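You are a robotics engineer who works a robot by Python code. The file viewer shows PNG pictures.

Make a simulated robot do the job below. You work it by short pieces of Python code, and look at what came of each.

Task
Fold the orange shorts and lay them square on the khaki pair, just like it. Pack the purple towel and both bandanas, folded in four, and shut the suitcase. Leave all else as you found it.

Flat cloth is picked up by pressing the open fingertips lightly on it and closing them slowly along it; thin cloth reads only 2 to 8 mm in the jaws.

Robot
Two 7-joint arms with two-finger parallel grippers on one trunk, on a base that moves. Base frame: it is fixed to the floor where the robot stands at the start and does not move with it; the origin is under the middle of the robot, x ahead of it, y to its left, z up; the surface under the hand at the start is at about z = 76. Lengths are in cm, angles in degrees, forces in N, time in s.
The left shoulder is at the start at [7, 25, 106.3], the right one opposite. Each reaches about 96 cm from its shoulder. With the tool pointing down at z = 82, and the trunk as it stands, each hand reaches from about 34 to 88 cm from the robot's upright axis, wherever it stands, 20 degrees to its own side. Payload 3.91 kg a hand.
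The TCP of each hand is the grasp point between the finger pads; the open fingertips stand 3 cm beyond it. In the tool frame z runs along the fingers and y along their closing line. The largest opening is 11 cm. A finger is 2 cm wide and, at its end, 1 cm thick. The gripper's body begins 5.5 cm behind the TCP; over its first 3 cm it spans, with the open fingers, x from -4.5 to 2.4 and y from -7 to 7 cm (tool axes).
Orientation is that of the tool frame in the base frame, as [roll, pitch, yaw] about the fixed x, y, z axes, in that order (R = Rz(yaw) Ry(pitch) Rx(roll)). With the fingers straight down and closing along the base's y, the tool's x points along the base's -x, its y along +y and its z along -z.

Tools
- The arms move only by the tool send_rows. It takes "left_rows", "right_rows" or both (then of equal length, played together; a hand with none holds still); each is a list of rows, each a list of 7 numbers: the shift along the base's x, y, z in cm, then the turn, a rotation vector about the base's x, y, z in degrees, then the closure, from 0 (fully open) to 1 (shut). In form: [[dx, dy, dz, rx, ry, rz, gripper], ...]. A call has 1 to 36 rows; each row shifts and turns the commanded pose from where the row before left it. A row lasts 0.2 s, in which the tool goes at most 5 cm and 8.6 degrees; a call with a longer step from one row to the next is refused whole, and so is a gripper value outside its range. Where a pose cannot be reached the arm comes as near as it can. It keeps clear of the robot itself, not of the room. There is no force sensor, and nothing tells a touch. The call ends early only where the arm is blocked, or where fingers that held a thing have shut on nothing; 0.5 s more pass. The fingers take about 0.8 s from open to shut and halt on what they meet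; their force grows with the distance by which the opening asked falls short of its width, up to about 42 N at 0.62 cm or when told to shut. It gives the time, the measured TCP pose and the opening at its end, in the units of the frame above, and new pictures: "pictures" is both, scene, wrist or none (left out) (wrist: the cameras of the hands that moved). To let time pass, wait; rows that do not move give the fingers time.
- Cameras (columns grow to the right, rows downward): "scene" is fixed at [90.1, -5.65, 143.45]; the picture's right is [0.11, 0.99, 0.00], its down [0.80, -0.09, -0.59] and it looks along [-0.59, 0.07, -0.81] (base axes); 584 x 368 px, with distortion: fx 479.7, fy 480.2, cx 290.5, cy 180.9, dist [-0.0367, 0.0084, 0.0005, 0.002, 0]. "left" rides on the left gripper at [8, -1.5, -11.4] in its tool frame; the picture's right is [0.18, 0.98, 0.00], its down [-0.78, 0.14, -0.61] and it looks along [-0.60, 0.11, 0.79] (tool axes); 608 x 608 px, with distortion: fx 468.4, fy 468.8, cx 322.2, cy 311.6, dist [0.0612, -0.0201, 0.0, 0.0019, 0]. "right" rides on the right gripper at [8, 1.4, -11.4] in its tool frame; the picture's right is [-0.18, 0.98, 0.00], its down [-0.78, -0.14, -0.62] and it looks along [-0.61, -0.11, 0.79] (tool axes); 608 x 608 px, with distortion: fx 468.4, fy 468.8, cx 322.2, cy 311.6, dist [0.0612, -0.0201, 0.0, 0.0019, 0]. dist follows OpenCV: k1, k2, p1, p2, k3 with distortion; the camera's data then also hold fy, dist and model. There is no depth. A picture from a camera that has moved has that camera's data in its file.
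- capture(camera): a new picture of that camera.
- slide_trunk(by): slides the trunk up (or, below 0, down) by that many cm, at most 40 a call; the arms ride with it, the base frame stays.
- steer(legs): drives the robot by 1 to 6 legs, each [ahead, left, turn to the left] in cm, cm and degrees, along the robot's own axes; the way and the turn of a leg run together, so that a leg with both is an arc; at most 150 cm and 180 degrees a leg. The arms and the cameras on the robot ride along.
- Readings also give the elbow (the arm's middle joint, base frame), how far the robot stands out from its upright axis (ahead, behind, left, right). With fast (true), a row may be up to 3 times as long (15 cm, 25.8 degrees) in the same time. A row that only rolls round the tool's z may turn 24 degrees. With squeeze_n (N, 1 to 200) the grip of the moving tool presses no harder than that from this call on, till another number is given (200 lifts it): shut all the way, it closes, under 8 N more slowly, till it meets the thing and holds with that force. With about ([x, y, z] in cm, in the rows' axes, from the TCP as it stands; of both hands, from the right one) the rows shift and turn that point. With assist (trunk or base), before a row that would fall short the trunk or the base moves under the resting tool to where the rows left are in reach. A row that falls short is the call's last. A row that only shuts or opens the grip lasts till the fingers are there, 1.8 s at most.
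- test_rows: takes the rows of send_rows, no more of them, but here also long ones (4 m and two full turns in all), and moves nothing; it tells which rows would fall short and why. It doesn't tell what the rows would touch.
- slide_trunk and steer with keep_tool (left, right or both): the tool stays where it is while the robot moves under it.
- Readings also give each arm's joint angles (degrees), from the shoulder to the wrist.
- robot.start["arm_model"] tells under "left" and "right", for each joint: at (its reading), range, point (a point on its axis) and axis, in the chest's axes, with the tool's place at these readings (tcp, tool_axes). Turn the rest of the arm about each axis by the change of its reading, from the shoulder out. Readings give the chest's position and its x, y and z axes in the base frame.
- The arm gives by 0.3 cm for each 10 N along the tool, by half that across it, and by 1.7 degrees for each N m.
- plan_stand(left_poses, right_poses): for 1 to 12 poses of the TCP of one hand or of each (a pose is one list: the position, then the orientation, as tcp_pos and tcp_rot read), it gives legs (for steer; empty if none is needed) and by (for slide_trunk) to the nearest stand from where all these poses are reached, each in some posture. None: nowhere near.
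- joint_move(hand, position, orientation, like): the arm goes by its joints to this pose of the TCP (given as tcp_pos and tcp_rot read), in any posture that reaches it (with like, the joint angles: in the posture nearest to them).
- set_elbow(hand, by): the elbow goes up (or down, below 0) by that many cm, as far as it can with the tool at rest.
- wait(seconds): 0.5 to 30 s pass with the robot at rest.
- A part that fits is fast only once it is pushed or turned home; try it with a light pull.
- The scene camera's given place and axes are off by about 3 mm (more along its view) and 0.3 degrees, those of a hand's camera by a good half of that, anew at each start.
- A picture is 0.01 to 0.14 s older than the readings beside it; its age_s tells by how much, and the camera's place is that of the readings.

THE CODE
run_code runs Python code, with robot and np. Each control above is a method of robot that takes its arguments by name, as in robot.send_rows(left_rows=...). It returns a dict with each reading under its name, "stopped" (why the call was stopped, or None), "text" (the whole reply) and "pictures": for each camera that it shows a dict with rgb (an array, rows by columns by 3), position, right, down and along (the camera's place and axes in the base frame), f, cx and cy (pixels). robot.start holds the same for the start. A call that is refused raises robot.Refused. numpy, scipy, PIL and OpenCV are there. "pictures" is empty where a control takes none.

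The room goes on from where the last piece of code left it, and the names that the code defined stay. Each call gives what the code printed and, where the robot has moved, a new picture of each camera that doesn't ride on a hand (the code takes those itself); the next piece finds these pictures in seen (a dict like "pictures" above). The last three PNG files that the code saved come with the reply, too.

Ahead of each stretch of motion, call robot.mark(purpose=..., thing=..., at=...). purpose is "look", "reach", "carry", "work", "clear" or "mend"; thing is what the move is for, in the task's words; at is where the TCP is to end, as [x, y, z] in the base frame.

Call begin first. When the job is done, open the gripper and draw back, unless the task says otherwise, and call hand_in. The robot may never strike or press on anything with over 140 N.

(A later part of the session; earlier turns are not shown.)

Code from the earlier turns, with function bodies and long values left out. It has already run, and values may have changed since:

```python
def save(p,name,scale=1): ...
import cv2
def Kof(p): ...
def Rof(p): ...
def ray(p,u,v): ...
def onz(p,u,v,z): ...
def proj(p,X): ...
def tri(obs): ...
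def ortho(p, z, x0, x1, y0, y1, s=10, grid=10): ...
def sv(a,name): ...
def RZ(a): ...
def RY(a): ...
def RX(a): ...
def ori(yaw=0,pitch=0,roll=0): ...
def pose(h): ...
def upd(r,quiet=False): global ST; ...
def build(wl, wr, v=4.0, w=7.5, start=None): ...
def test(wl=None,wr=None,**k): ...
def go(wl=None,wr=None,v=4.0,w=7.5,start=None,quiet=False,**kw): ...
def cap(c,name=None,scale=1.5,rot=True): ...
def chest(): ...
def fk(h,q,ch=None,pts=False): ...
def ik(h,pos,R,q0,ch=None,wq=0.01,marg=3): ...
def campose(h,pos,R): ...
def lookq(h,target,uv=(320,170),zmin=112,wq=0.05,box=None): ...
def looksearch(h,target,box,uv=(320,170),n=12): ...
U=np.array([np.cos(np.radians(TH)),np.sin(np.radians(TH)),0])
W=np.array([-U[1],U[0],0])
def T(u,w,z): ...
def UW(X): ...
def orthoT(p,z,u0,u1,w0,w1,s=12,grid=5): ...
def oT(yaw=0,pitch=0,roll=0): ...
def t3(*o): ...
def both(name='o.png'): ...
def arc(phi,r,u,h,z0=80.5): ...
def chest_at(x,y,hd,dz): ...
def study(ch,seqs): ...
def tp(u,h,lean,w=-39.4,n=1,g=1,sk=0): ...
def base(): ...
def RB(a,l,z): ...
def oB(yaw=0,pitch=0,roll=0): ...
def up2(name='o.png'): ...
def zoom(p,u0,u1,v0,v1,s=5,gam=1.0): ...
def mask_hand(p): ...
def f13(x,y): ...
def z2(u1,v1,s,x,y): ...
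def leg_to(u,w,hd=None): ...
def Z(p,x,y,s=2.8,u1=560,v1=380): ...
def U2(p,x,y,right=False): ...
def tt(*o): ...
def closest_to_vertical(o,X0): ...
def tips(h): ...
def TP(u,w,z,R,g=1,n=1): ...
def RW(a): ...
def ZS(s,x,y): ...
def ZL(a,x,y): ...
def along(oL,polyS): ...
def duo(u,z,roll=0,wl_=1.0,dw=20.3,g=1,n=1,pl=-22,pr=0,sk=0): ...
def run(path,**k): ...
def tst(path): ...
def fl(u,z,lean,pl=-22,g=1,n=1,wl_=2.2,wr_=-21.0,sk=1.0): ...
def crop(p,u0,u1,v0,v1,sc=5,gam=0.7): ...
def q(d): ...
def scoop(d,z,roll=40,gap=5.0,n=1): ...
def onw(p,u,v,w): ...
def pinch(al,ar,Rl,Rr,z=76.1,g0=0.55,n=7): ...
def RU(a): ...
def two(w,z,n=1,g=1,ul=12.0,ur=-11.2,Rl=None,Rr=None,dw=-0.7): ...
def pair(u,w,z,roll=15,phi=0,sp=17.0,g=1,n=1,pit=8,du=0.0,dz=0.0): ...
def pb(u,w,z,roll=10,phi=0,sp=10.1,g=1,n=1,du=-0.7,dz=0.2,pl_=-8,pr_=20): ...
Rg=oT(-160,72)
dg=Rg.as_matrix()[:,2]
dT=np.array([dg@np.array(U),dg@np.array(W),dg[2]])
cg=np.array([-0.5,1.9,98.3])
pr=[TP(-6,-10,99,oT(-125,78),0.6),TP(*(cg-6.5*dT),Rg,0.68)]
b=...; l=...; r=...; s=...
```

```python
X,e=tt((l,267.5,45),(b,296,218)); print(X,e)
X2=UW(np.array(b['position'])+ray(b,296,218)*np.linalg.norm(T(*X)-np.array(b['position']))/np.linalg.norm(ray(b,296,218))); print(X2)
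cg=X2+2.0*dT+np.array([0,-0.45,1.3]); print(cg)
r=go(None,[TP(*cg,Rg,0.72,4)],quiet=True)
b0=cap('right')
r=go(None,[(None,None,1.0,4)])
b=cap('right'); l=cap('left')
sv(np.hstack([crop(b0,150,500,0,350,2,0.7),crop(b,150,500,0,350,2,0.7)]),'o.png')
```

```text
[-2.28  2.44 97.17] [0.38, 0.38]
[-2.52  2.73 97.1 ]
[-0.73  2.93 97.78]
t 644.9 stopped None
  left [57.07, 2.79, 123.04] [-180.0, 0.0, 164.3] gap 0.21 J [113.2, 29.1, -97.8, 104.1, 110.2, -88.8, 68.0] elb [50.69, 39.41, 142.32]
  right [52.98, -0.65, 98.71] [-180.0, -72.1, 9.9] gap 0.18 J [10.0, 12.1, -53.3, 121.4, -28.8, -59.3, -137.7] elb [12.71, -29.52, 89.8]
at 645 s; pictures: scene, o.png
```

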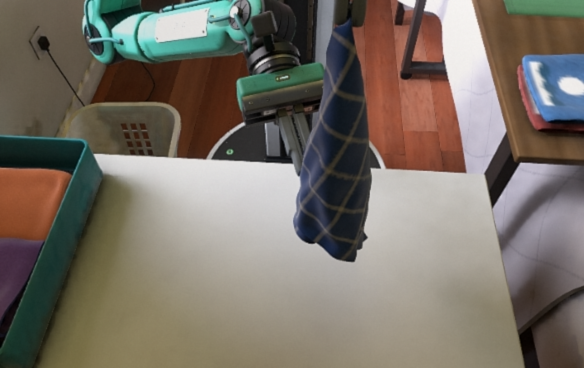

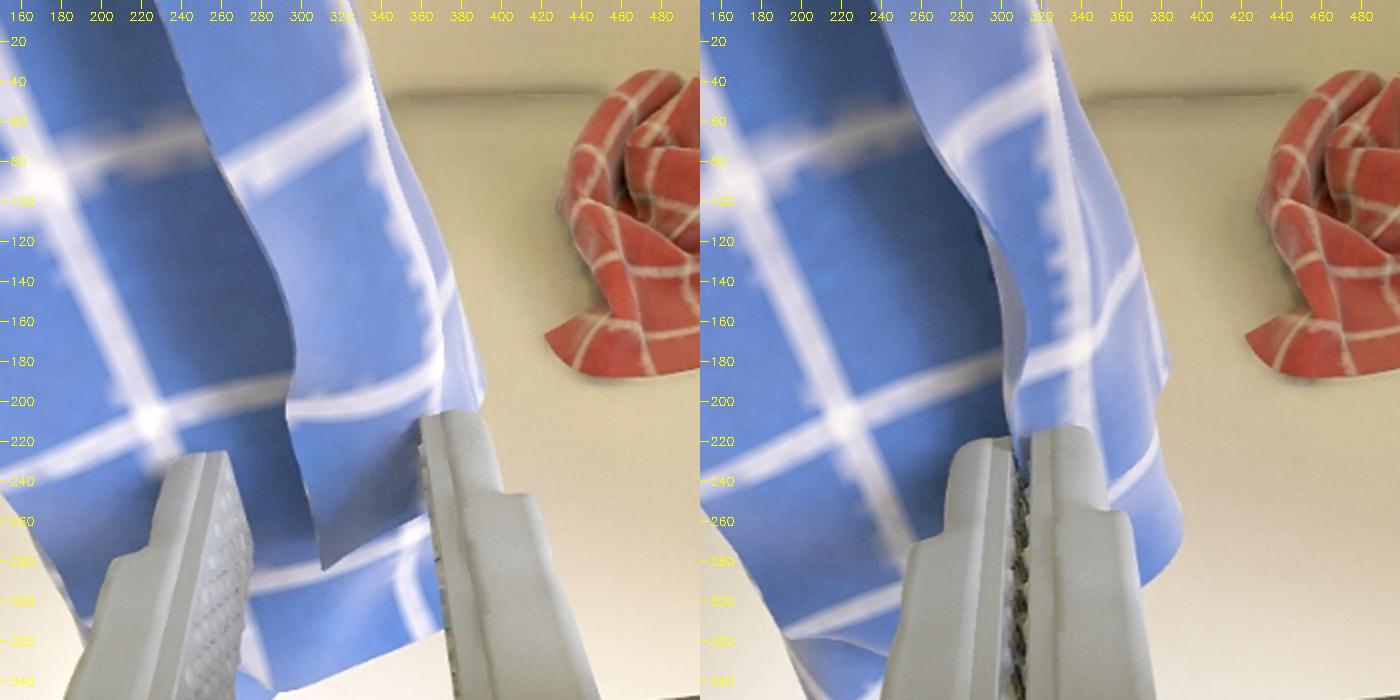

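```python
RL=RU(-22)*oT(-180,-8); RR=RU(-10)*oT(-180,10)
pl=[TP(7,5,117.5,oT(-90,-8)),TP(12.5,4,110,RL)]
pr=[TP(-7,2.5,102,oT(-170,42)),TP(-11.5,3.3,110,RR)]
r=test(pl,pr,w=8.4)
if 'short' not in r['text']:
    robot.mark(purpose='work',thing='blue bandana',at=[float(x) for x in pl[-1][0]])
    r=go(pl,pr,w=8.4)
    upd(robot.wait(seconds=0.6),True)
    l=cap('left'); b=cap('right'); s=cap('scene')
    sv(np.hstack([crop(l,0,608,0,380,1.3,0.6),crop(b,0,608,0,380,1.3,0.6)]),'o.png')
```

```text
22 rows: every row is in reach
t 652.7 stopped None
  left [69.6, -0.74, 112.75] [157.6, 7.8, -13.1] gap 0.21 J [86.7, 26.7, -81.5, 78.7, 105.9, -84.0, -129.8] elb [53.79, 37.3, 126.59]
  right [44.98, 2.76, 112.86] [169.9, -9.7, -9.0] gap 0.18 J [98.7, 5.6, -92.3, 113.8, 90.7, -97.7, -72.8] elb [44.59, -30.19, 134.4]
at 654 s; pictures: scene, o.png
```

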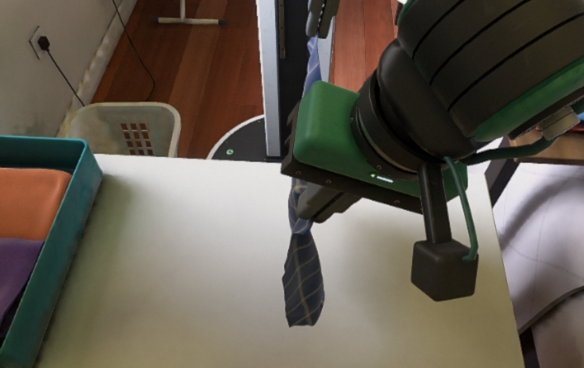

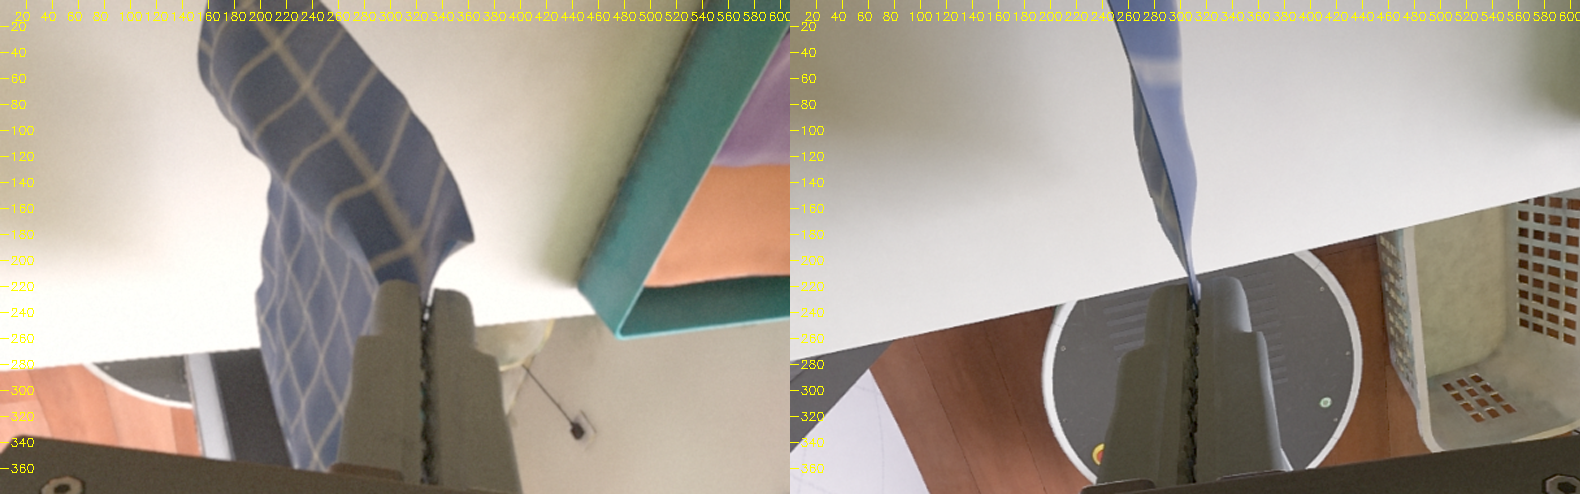

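```python
RL=RU(-15)*oT(-168,-8); RR=RU(-10)*oT(-180,10)
k=dict(ul=13.0,ur=-12.2,dw=-0.5)
r=run([two(12,107,5,**k)])
upd(robot.wait(seconds=0.8),True)
l=cap('left'); b=cap('right'); s=cap('scene')
sv(np.hstack([crop(l,100,450,0,380,2.2,0.55),crop(b,150,450,0,380,2.2,0.6)]),'o.png')
sv(crop(s,290,450,130,368,4,0.5),'s.png')
```

```text
t 655.0 stopped None
  left [71.51, 7.03, 109.85] [165.1, 10.8, -1.2] gap 0.21 J [86.8, 33.0, -85.0, 79.8, 103.7, -86.3, -123.2] elb [52.5, 41.49, 126.61]
  right [45.68, 10.99, 109.84] [169.7, -9.8, -9.0] gap 0.18 J [95.8, -6.4, -94.2, 102.7, 88.2, -96.7, -71.7] elb [45.89, -21.99, 132.18]
at 656 s; pictures: scene, o.png, s.png
```

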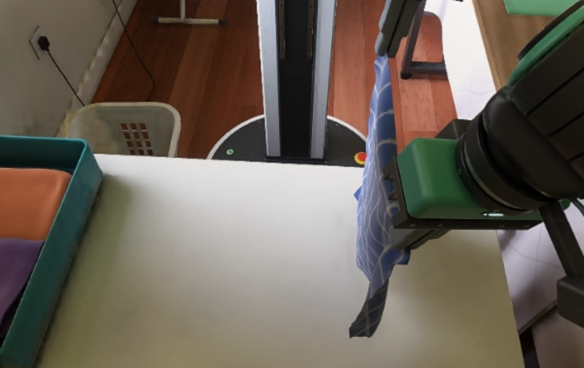

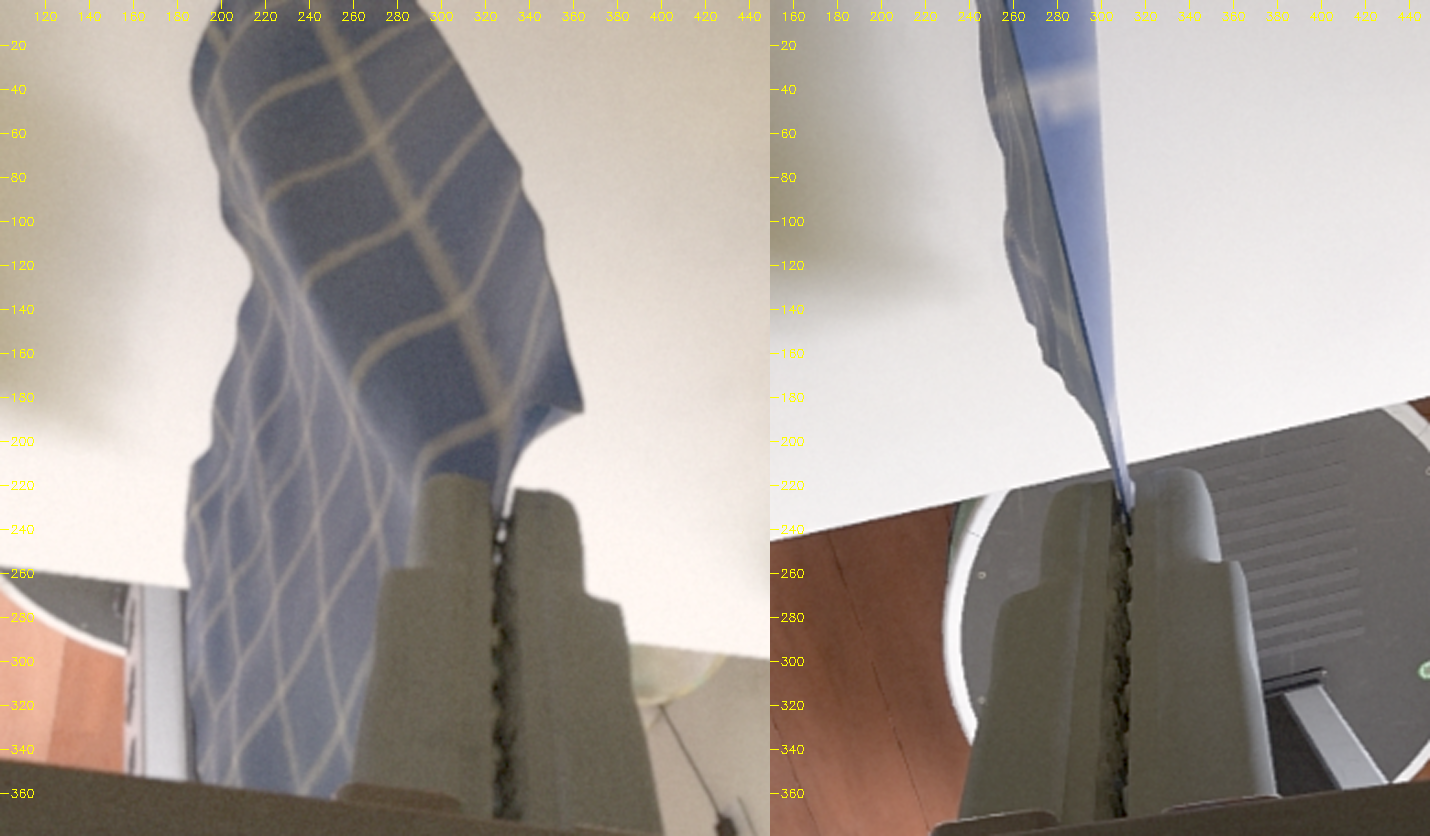

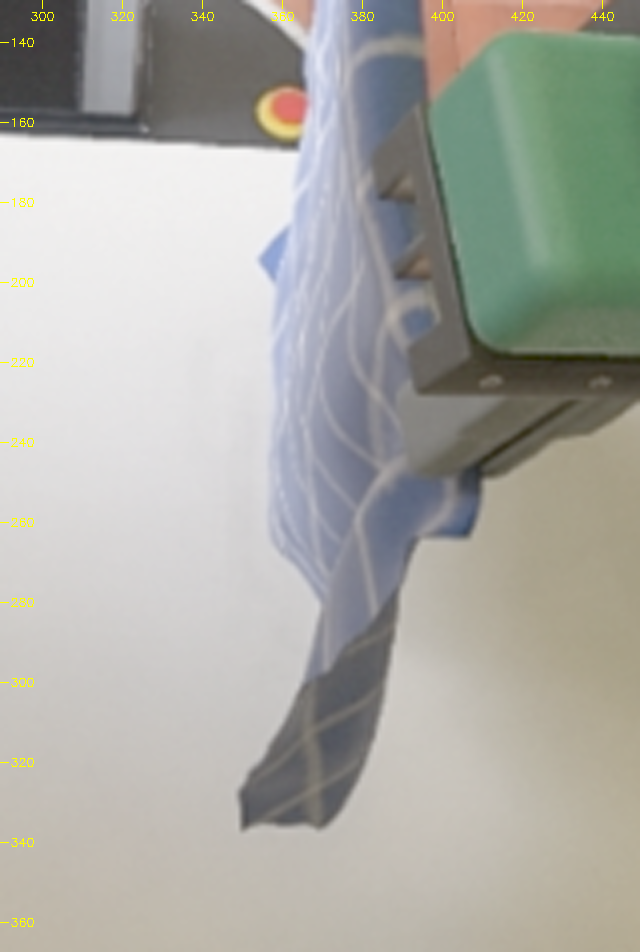

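```python
RL=RU(-8)*oT(-135,-5)
r=run([two(13,106,5,**k)],quiet=True)
upd(robot.wait(seconds=0.8),True)
l=cap('left'); b=cap('right'); s=cap('scene')
sv(np.hstack([crop(l,100,450,0,380,2.2,0.55),cv2.resize(crop(s,290,450,130,368,4,0.5),(562,836))]),'o.png')
```

```text
at 659 s; pictures: scene, o.png
```

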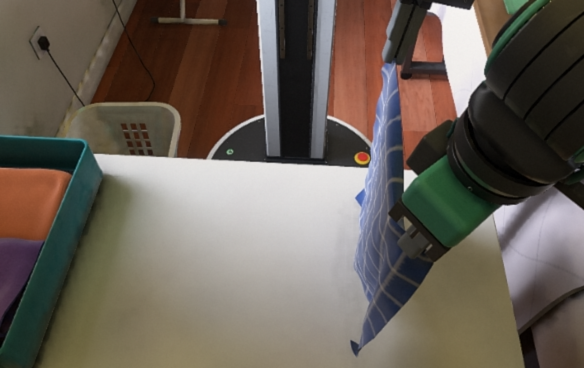

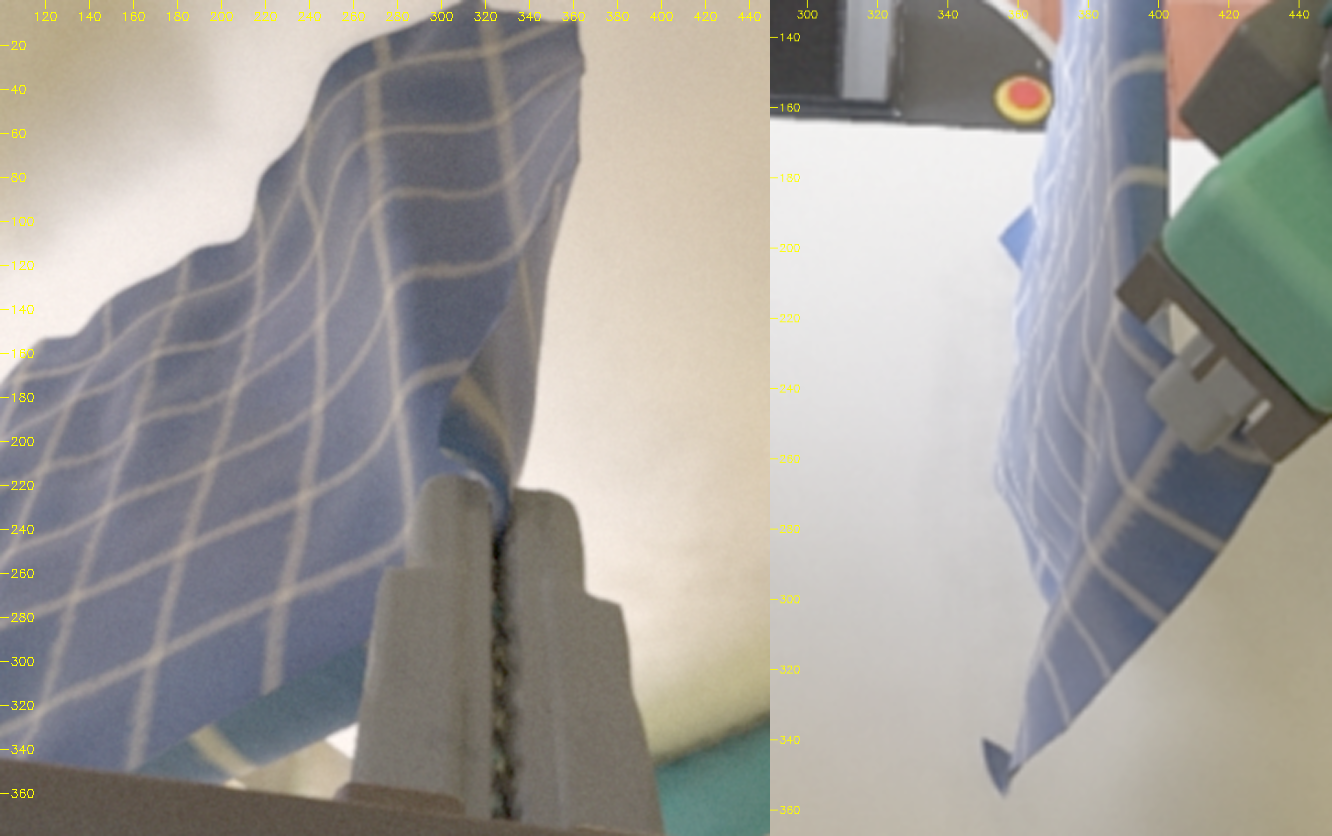

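```python
RLa=RU(-10)*oT(-145,-6); RLb=RU(-12)*oT(-158,-8)
path=[two(12.5,103.3,2,**k),two(6,101.3,4,**k),two(-2,97.8,4,Rl=RLa,**k),two(-8,92,3,Rl=RLb,**k),two(-12.3,87.2,3,Rl=RLb,**k)]
r=tst(path)
if 'short' not in r['text']:
    r=run(path)
    l=cap('left'); b=cap('right'); s=cap('scene')
    sv(np.hstack([crop(l,0,608,0,380,1.3,0.6),crop(b,0,608,0,380,1.3,0.6)]),'o.png')
    sv(np.hstack([orthoT(s,76.5,-20,22,-18,12,18,2),orthoT(l,76.5,-20,22,-18,12,18,2),orthoT(b,76.5,-20,22,-18,12,18,2)]),'o2.png')
```

```text
16 rows: every row is in reach
t 663.2 stopped None
  left [67.12, -17.16, 90.14] [168.4, 12.2, 9.6] gap 0.21 J [73.3, -0.2, -92.3, 51.8, 93.6, -70.5, -109.6] elb [52.21, 18.89, 116.78]
  right [41.14, -13.02, 90.12] [169.9, -10.1, -8.8] gap 0.18 J [84.1, 25.1, -119.4, 124.6, 58.6, -80.1, -72.8] elb [39.41, -43.0, 123.59]
at 663 s; pictures: scene, o.png, o2.png
```

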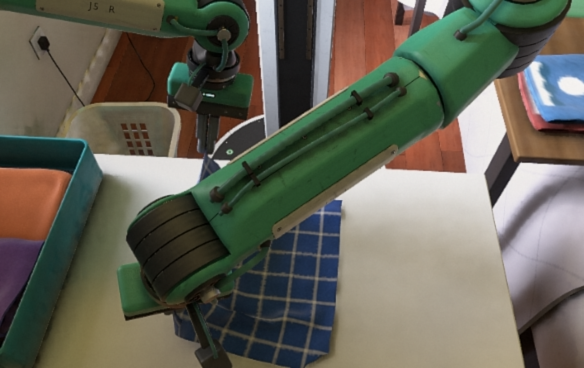

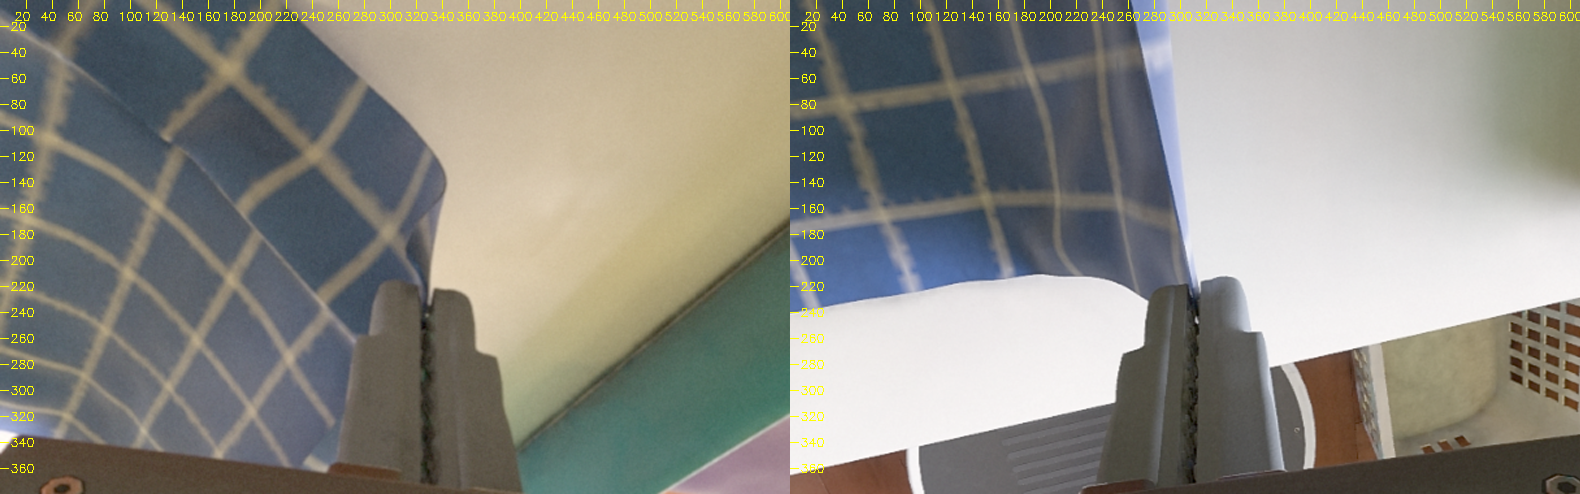

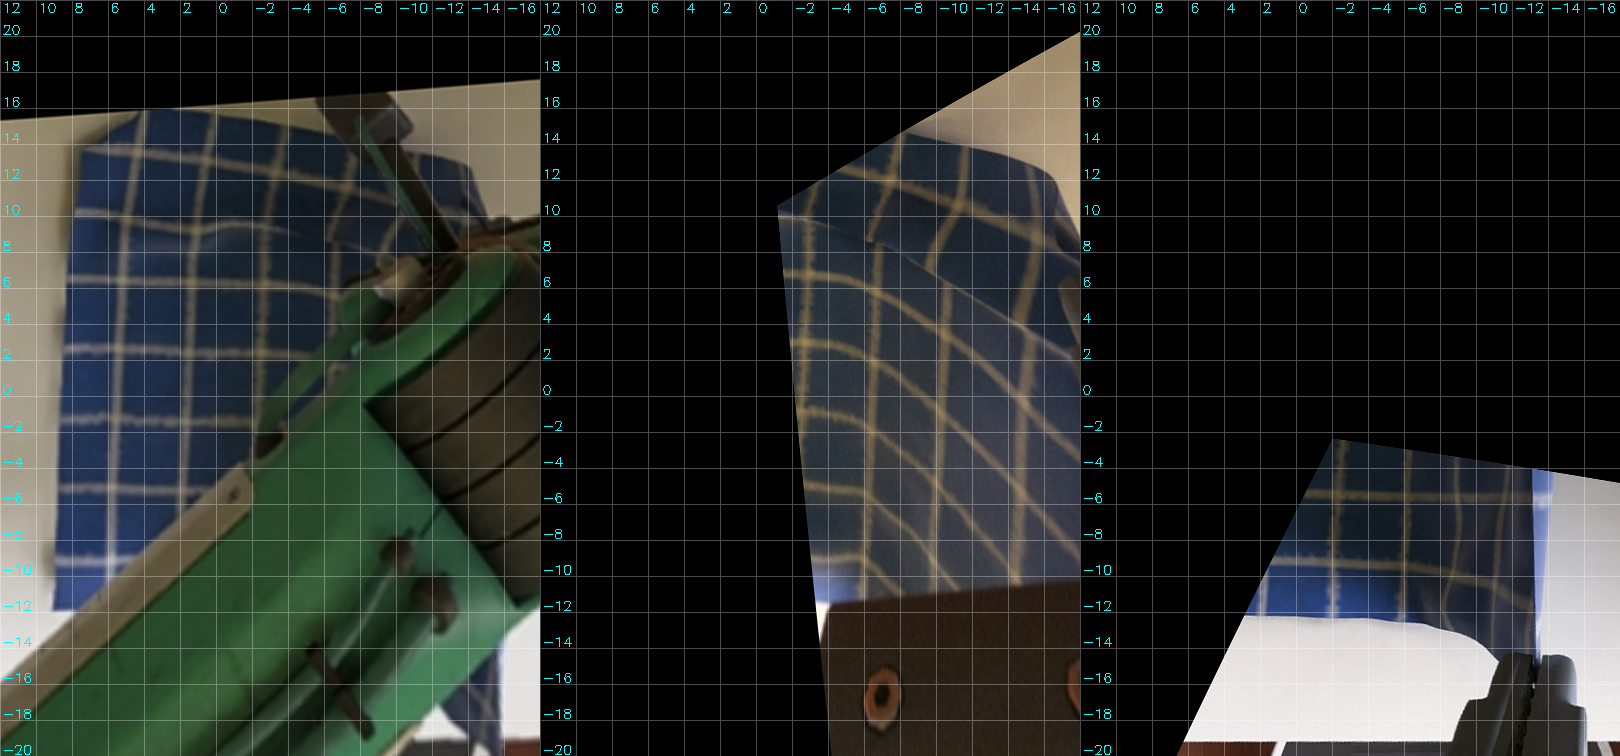

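```python
RLc=RU(-15)*oT(-172,-8); RRc=RU(-28)*oT(-180,10)
kk=dict(ul=13.6,ur=-11.3)
path=[two(-7,86,2,Rl=RLb,dw=0,**kk),two(-2,82,2,Rl=RLc,Rr=RRc,dw=0.8,**kk),two(2.3,79,2,Rl=RLc,Rr=RRc,dw=1.6,**kk),two(4.5,77.9,2,Rl=RLc,Rr=RRc,dw=1.9,**kk)]
r=tst(path)
if 'short' not in r['text']:
    r=run(path)
    l=cap('left'); b=cap('right'); s=cap('scene')
    sv(np.hstack([crop(l,0,608,0,380,1.3,0.6),crop(b,0,608,0,380,1.3,0.6)]),'o.png')
    sv(np.hstack([orthoT(s,76.8,-20,22,-14,16,18,2),orthoT(l,76.8,-20,22,-14,16,18,2),orthoT(b,76.8,-20,22,-14,16,18,2)]),'o2.png')
```

```text
9 rows: every row is in reach
t 666.1 stopped None
  left [70.82, -0.46, 80.77] [165.1, 9.9, -4.6] gap 0.21 J [66.3, 16.1, -92.9, 55.7, 94.4, -65.8, -137.4] elb [51.6, 30.52, 112.5]
  right [45.83, 6.65, 80.59] [152.0, -8.7, -5.9] gap 0.18 J [70.3, -13.1, -119.5, 80.6, 69.3, -92.6, -78.4] elb [43.29, -17.1, 114.4]
at 666 s; pictures: scene, o.png, o2.png
```

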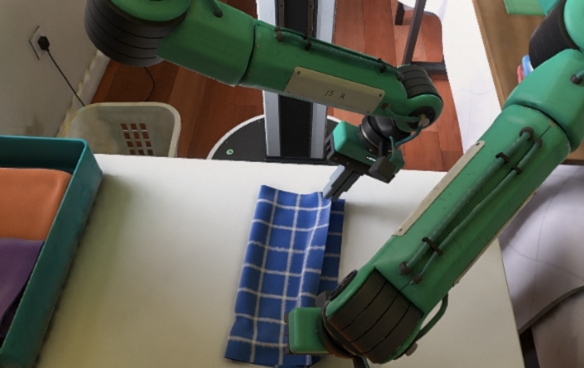

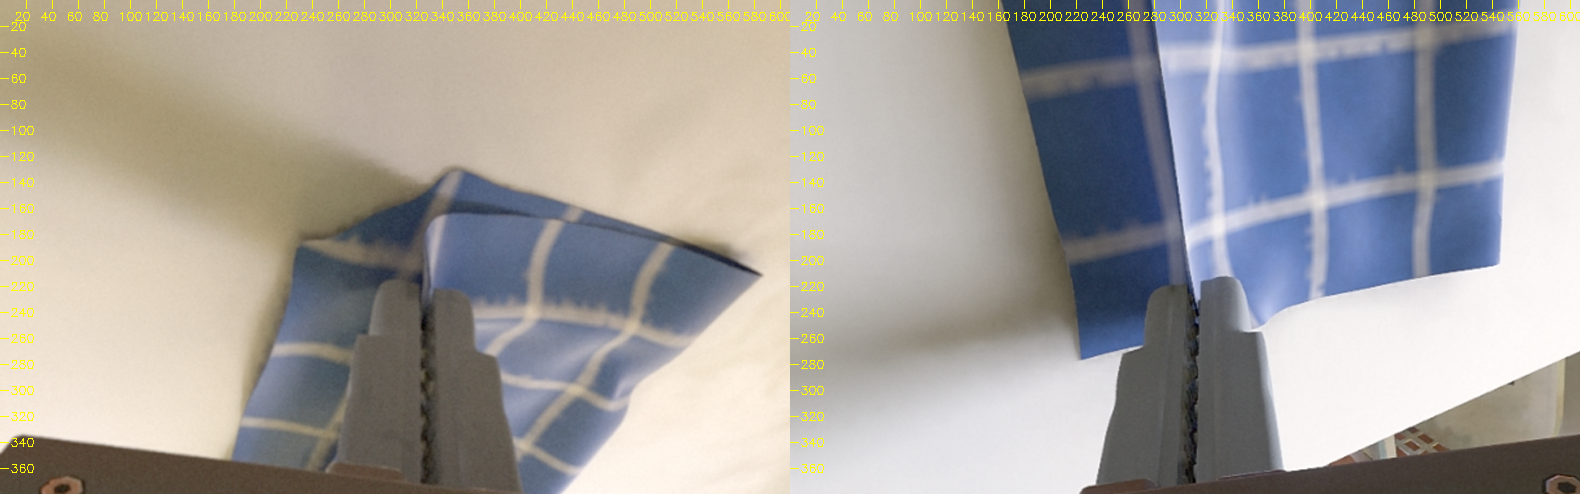

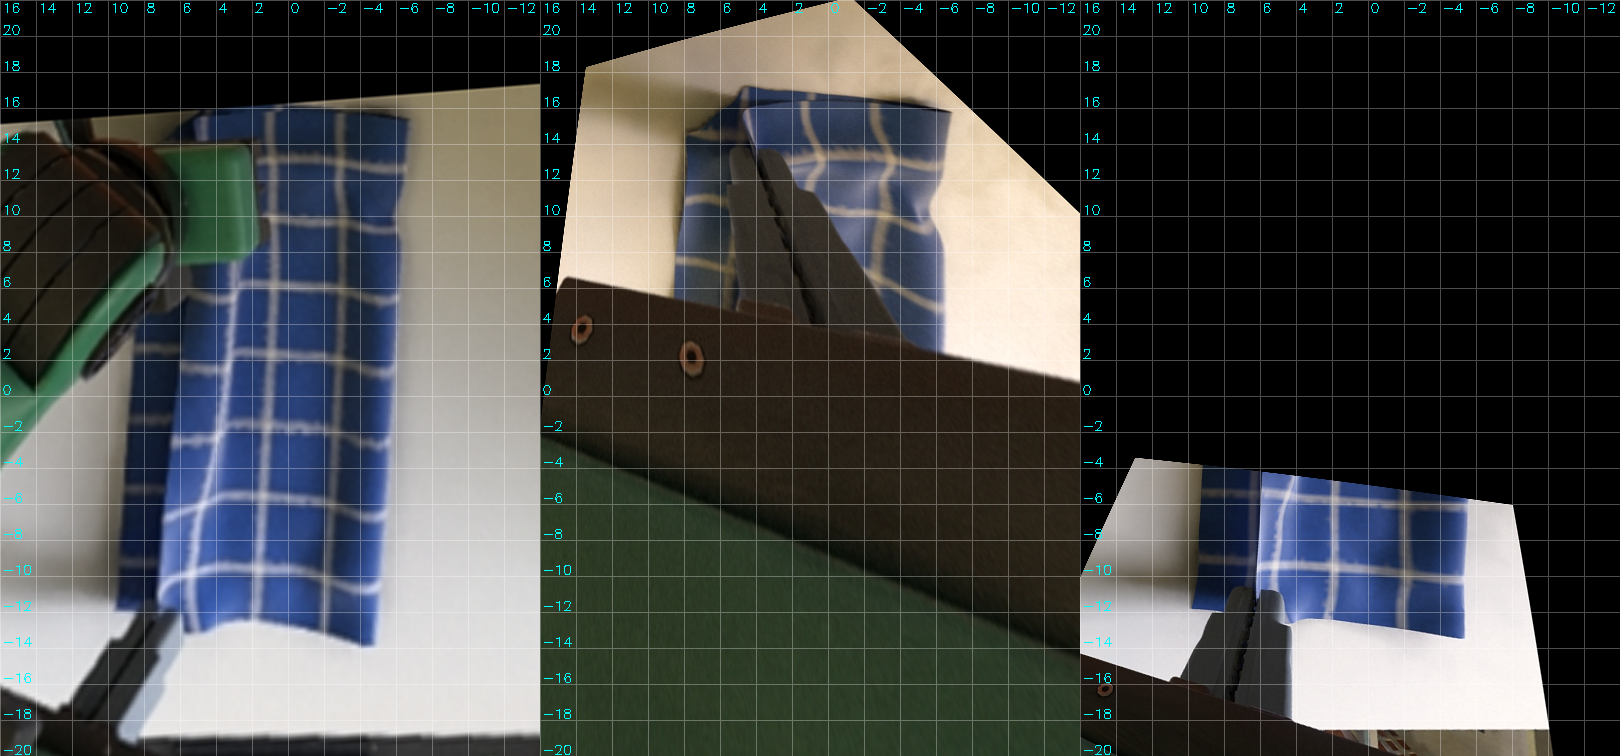

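```python
RLd=RU(-25)*oT(-176,-8); RRd=RU(-32)*oT(-180,10)
kk=dict(ul=13.9,ur=-11.0,Rl=RLd,Rr=RRd)
robot.mark(purpose='clear',thing='blue bandana',at=[float(x) for x in TP(13.9,11,84,RLd)[0]])
path=[two(4.9,77.5,2,dw=2.1,**kk),two(6.2,77.8,3,g=0.8,dw=2.1,**kk),two(10.0,77.9,3,g=0.78,dw=1.9,**kk),two(11,84,2,g=0.7,dw=0,**kk)]
r=tst(path)
if 'short' not in r['text']:
    r=run(path)
    l=cap('left'); b=cap('right'); s=cap('scene')
    sv(np.hstack([crop(l,0,608,0,380,1.3,0.6),crop(b,0,608,0,380,1.3,0.6)]),'o.png')
    sv(np.hstack([orthoT(s,76.8,-20,22,-14,16,18,2),orthoT(l,76.8,-20,22,-14,16,18,2),orthoT(b,76.8,-20,22,-14,16,18,2)]),'o2.png')
```

```text
10 rows: every row is in reach
t 669.6 stopped None
  left [72.3, 6.28, 86.8] [154.4, 8.8, -10.5] gap 3.33 J [66.6, 28.5, -85.9, 65.0, 101.4, -67.5, -149.3] elb [50.72, 39.0, 114.19]
  right [46.92, 11.31, 86.47] [147.3, -8.3, -5.1] gap 3.33 J [66.6, -17.5, -108.0, 75.0, 64.9, -108.0, -84.1] elb [42.19, -13.81, 112.9]
at 670 s; pictures: scene, o.png, o2.png
```

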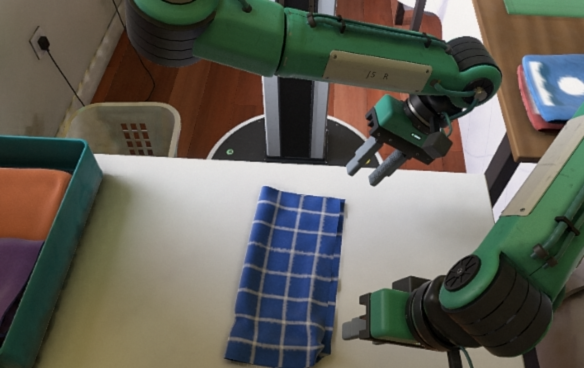

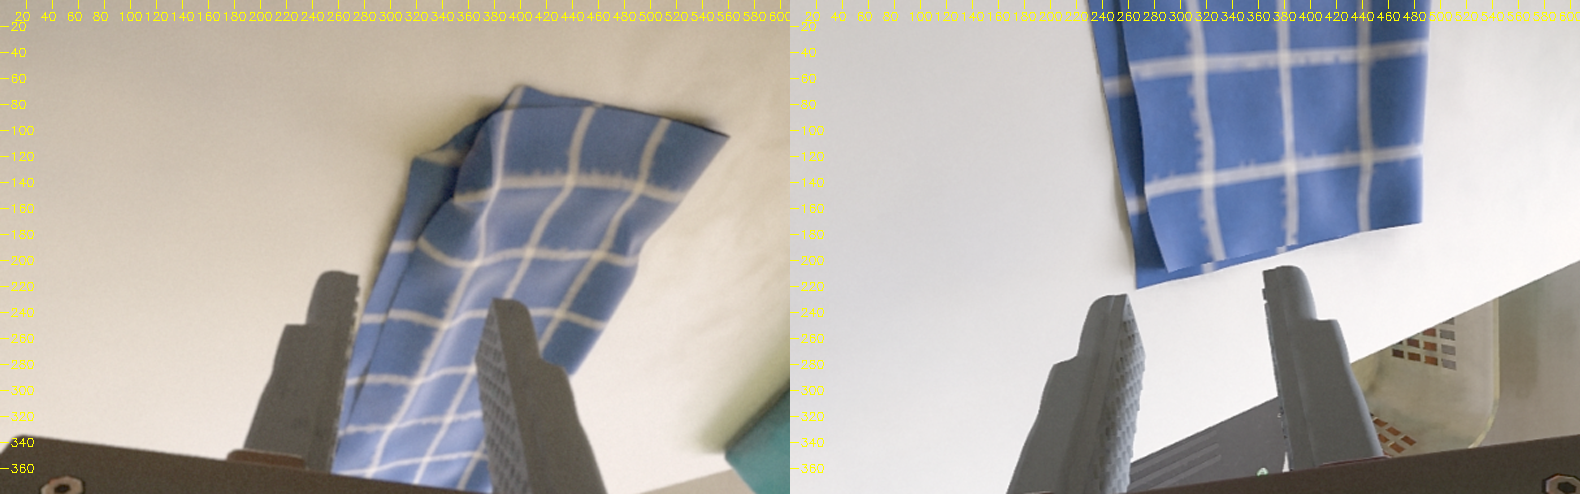

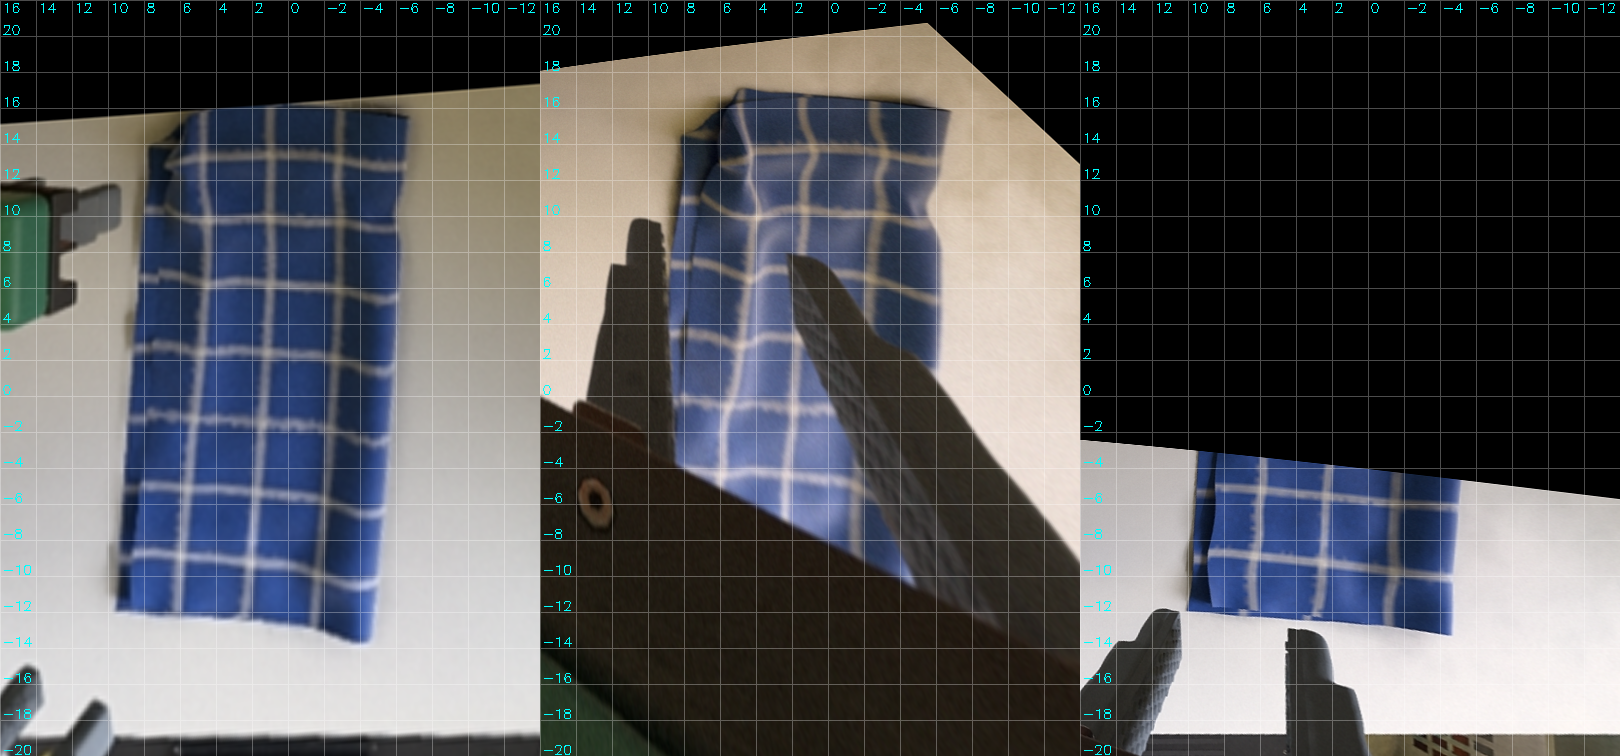

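```python
RL=oT(-94,-8,0); RR=oT(-277,-10,0)
robot.mark(purpose='reach',thing='blue bandana',at=[float(x) for x in TP(-8.7,7.2,76.1,RL)[0]])
pl=[TP(8,14,87,oT(-140,-10),0.67),TP(-6,10,85,oT(-100,-8),0.67),TP(-8.7,7.2,80.5,RL,0.67)]
pr=[TP(-11,-3,87,oT(-225,0,0),0.67),TP(-10.3,-4.5,84,oT(-270,-9),0.67),TP(-10,-3.2,80.5,RR,0.67)]
r=test(pl,pr)
if 'short' not in r['text']:
    r=go(pl,pr)
    l=cap('left'); b=cap('right'); s=cap('scene')
    sv(np.hstack([crop(l,0,608,0,380,1.3,0.65),crop(b,0,608,0,380,1.3,0.65)]),'o.png')
    sv(np.hstack([orthoT(l,76.7,-17,-1,-2,14,32,2),orthoT(b,76.7,-17,-1,-10,6,32,2)]),'o2.png')
```

```text
17 rows: every row is in reach
t 674.1 stopped None
  left [48.95, 5.9, 83.36] [-179.6, 8.1, 75.4] gap 3.63 J [64.5, 35.6, -101.4, 110.4, 62.6, -66.3, -13.9] elb [48.52, 43.8, 113.5]
  right [45.43, -5.05, 83.52] [-179.9, 9.6, -107.7] gap 3.63 J [50.1, 27.1, -86.0, 109.3, 51.6, -78.3, -0.9] elb [30.8, -42.49, 105.01]
at 674 s; pictures: scene, o.png, o2.png
```

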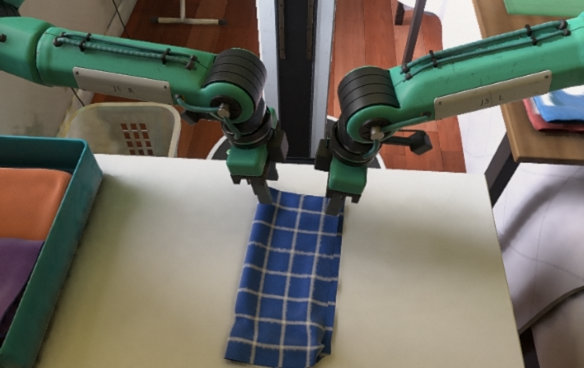

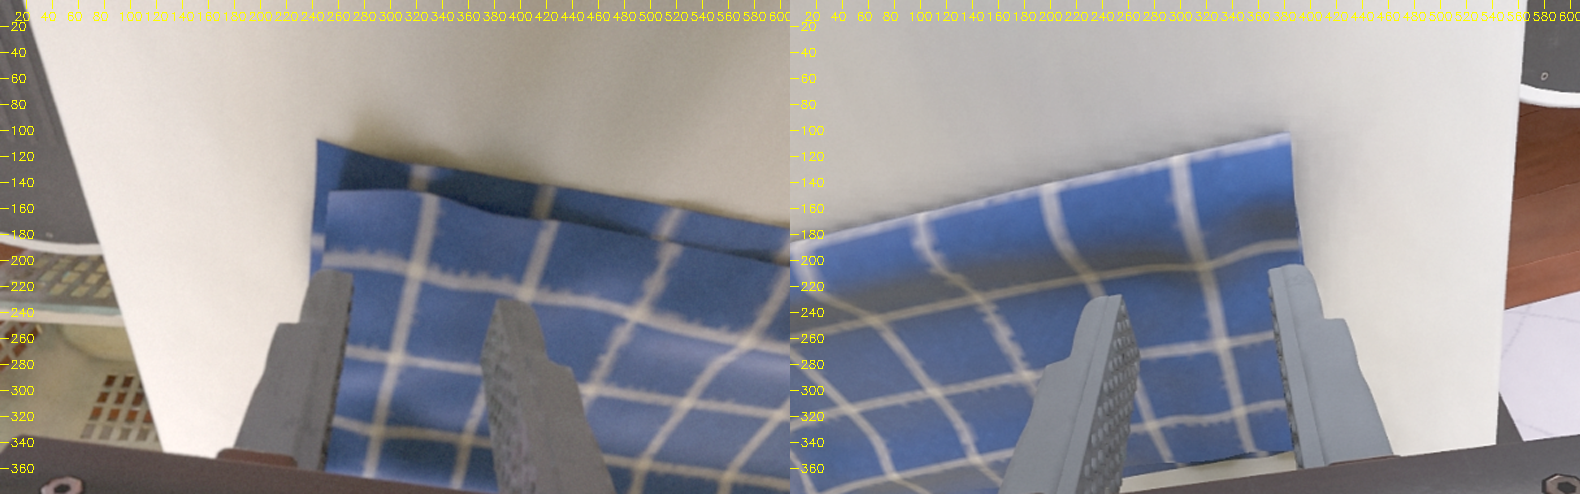

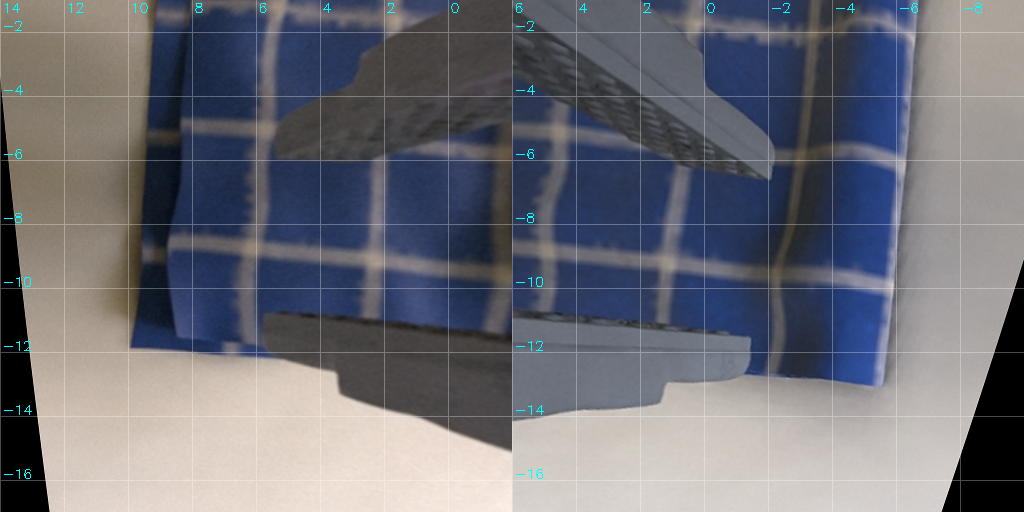

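```python
wl=[TP(-8.5,7.2,78,RL,0.67,1),TP(-8.5,7.2,75.95,RL,0.67,2),(None,None,0.88,5),(None,None,1.0,3),TP(-8.0,7.2,80.5,RL,1,3)]
wr=[TP(-9.7,-4.2,78,RR,0.67,1),TP(-9.7,-4.2,76.0,RR,0.67,2),(None,None,0.88,5),(None,None,1.0,3),TP(-9.2,-4.2,80.5,RR,1,3)]
r=go(wl,wr)
print(UW(tips('left')),UW(tips('right')))
l=cap('left'); b=cap('right')
sv(np.hstack([crop(l,180,580,60,340,2,0.6),crop(b,60,460,60,340,2,0.6)]),'o.png')
```

```text
t 679.4 stopped None
  left [49.46, 5.75, 83.5] [180.0, 8.0, 75.7] gap 0.18 J [64.0, 35.5, -100.4, 109.8, 62.3, -66.7, -14.3] elb [48.41, 43.78, 113.3]
  right [45.99, -6.09, 83.43] [180.0, 10.2, -107.4] gap 0.0 J [50.4, 28.4, -85.9, 108.8, 52.6, -76.7, -2.8] elb [30.5, -43.31, 105.51]
[-8.09  7.19 80.53] [-9.25 -4.14 80.48]
at 679 s; pictures: scene, o.png
```

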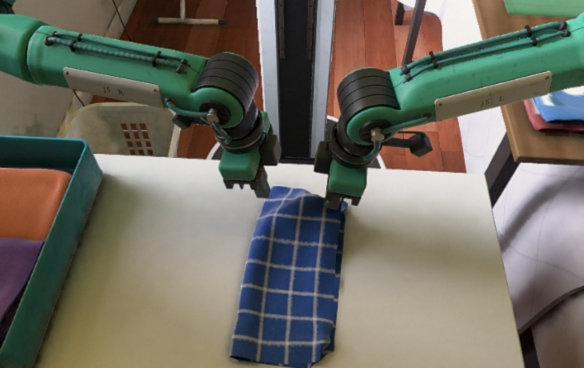

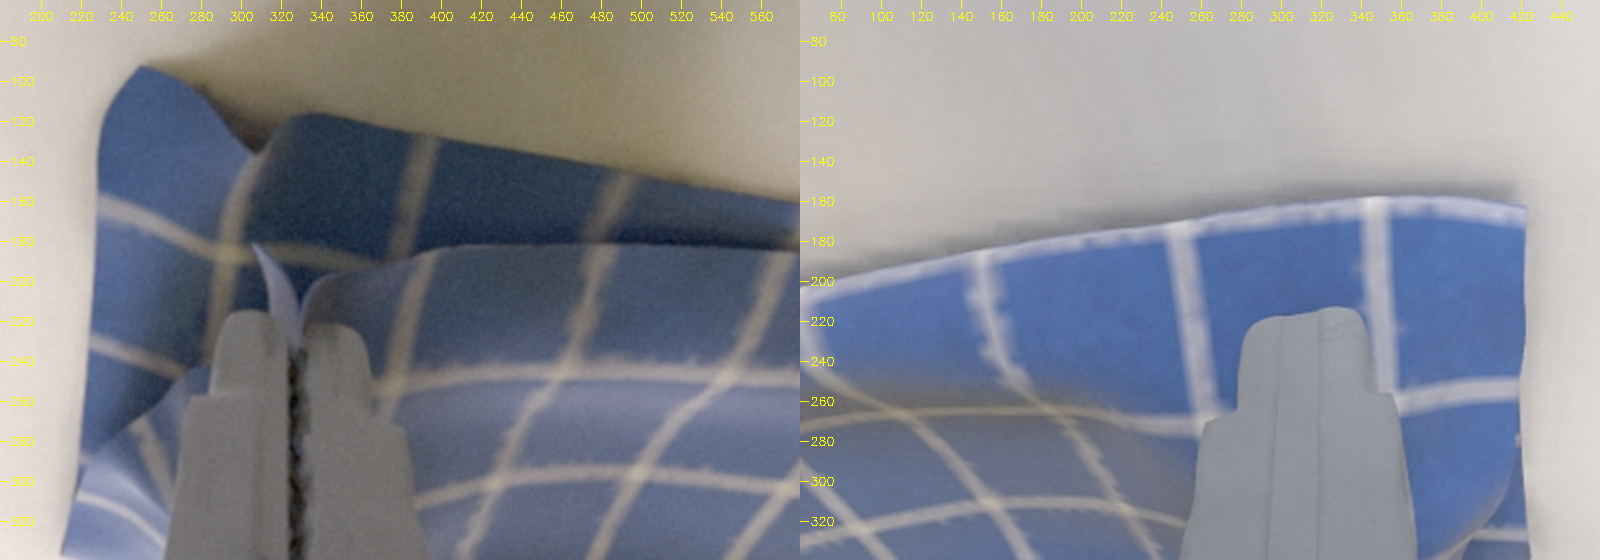

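```python
robot.mark(purpose='mend',thing='blue bandana',at=[float(x) for x in TP(1.5,6,81,RL)[0]])
wl=[TP(-8.0,7.3,77.6,RL,1,2),TP(-9.6,7.3,77.4,RL,0.72,3),TP(-10,7.3,81,RL,0.6,2),TP(1.5,6.5,83,RL,0.35,3)]
wr=[TP(-8,-4.3,81,RR,0.9,2),TP(-5,-4.5,82,RR,0.6,3),TP(-2,-4.8,83,RR,0.45,2),TP(0.6,-5,83,RR,0.35,3)]
r=go(wl,wr)
l=cap('left'); b=cap('right'); s=cap('scene')
sv(np.hstack([crop(l,0,608,0,380,1.3,0.65),crop(b,0,608,0,380,1.3,0.65)]),'o.png')
sv(np.hstack([orthoT(s,76.8,-18,20,-12,14,20,2),orthoT(l,76.8,-18,20,-12,14,20,2),orthoT(b,76.8,-18,20,-12,14,20,2)]),'o2.png')
```

```text
t 682.4 stopped None
  left [58.73, 3.32, 85.89] [179.6, 8.1, 75.6] gap 7.11 J [69.0, 31.0, -97.2, 96.4, 72.5, -67.1, -25.7] elb [50.61, 40.59, 115.41]
  right [55.55, -8.73, 85.95] [179.8, 10.1, -107.4] gap 7.2 J [56.2, 26.1, -81.2, 96.3, 61.8, -76.8, -14.5] elb [33.38, -42.42, 108.1]
at 682 s; pictures: scene, o.png, o2.png
```

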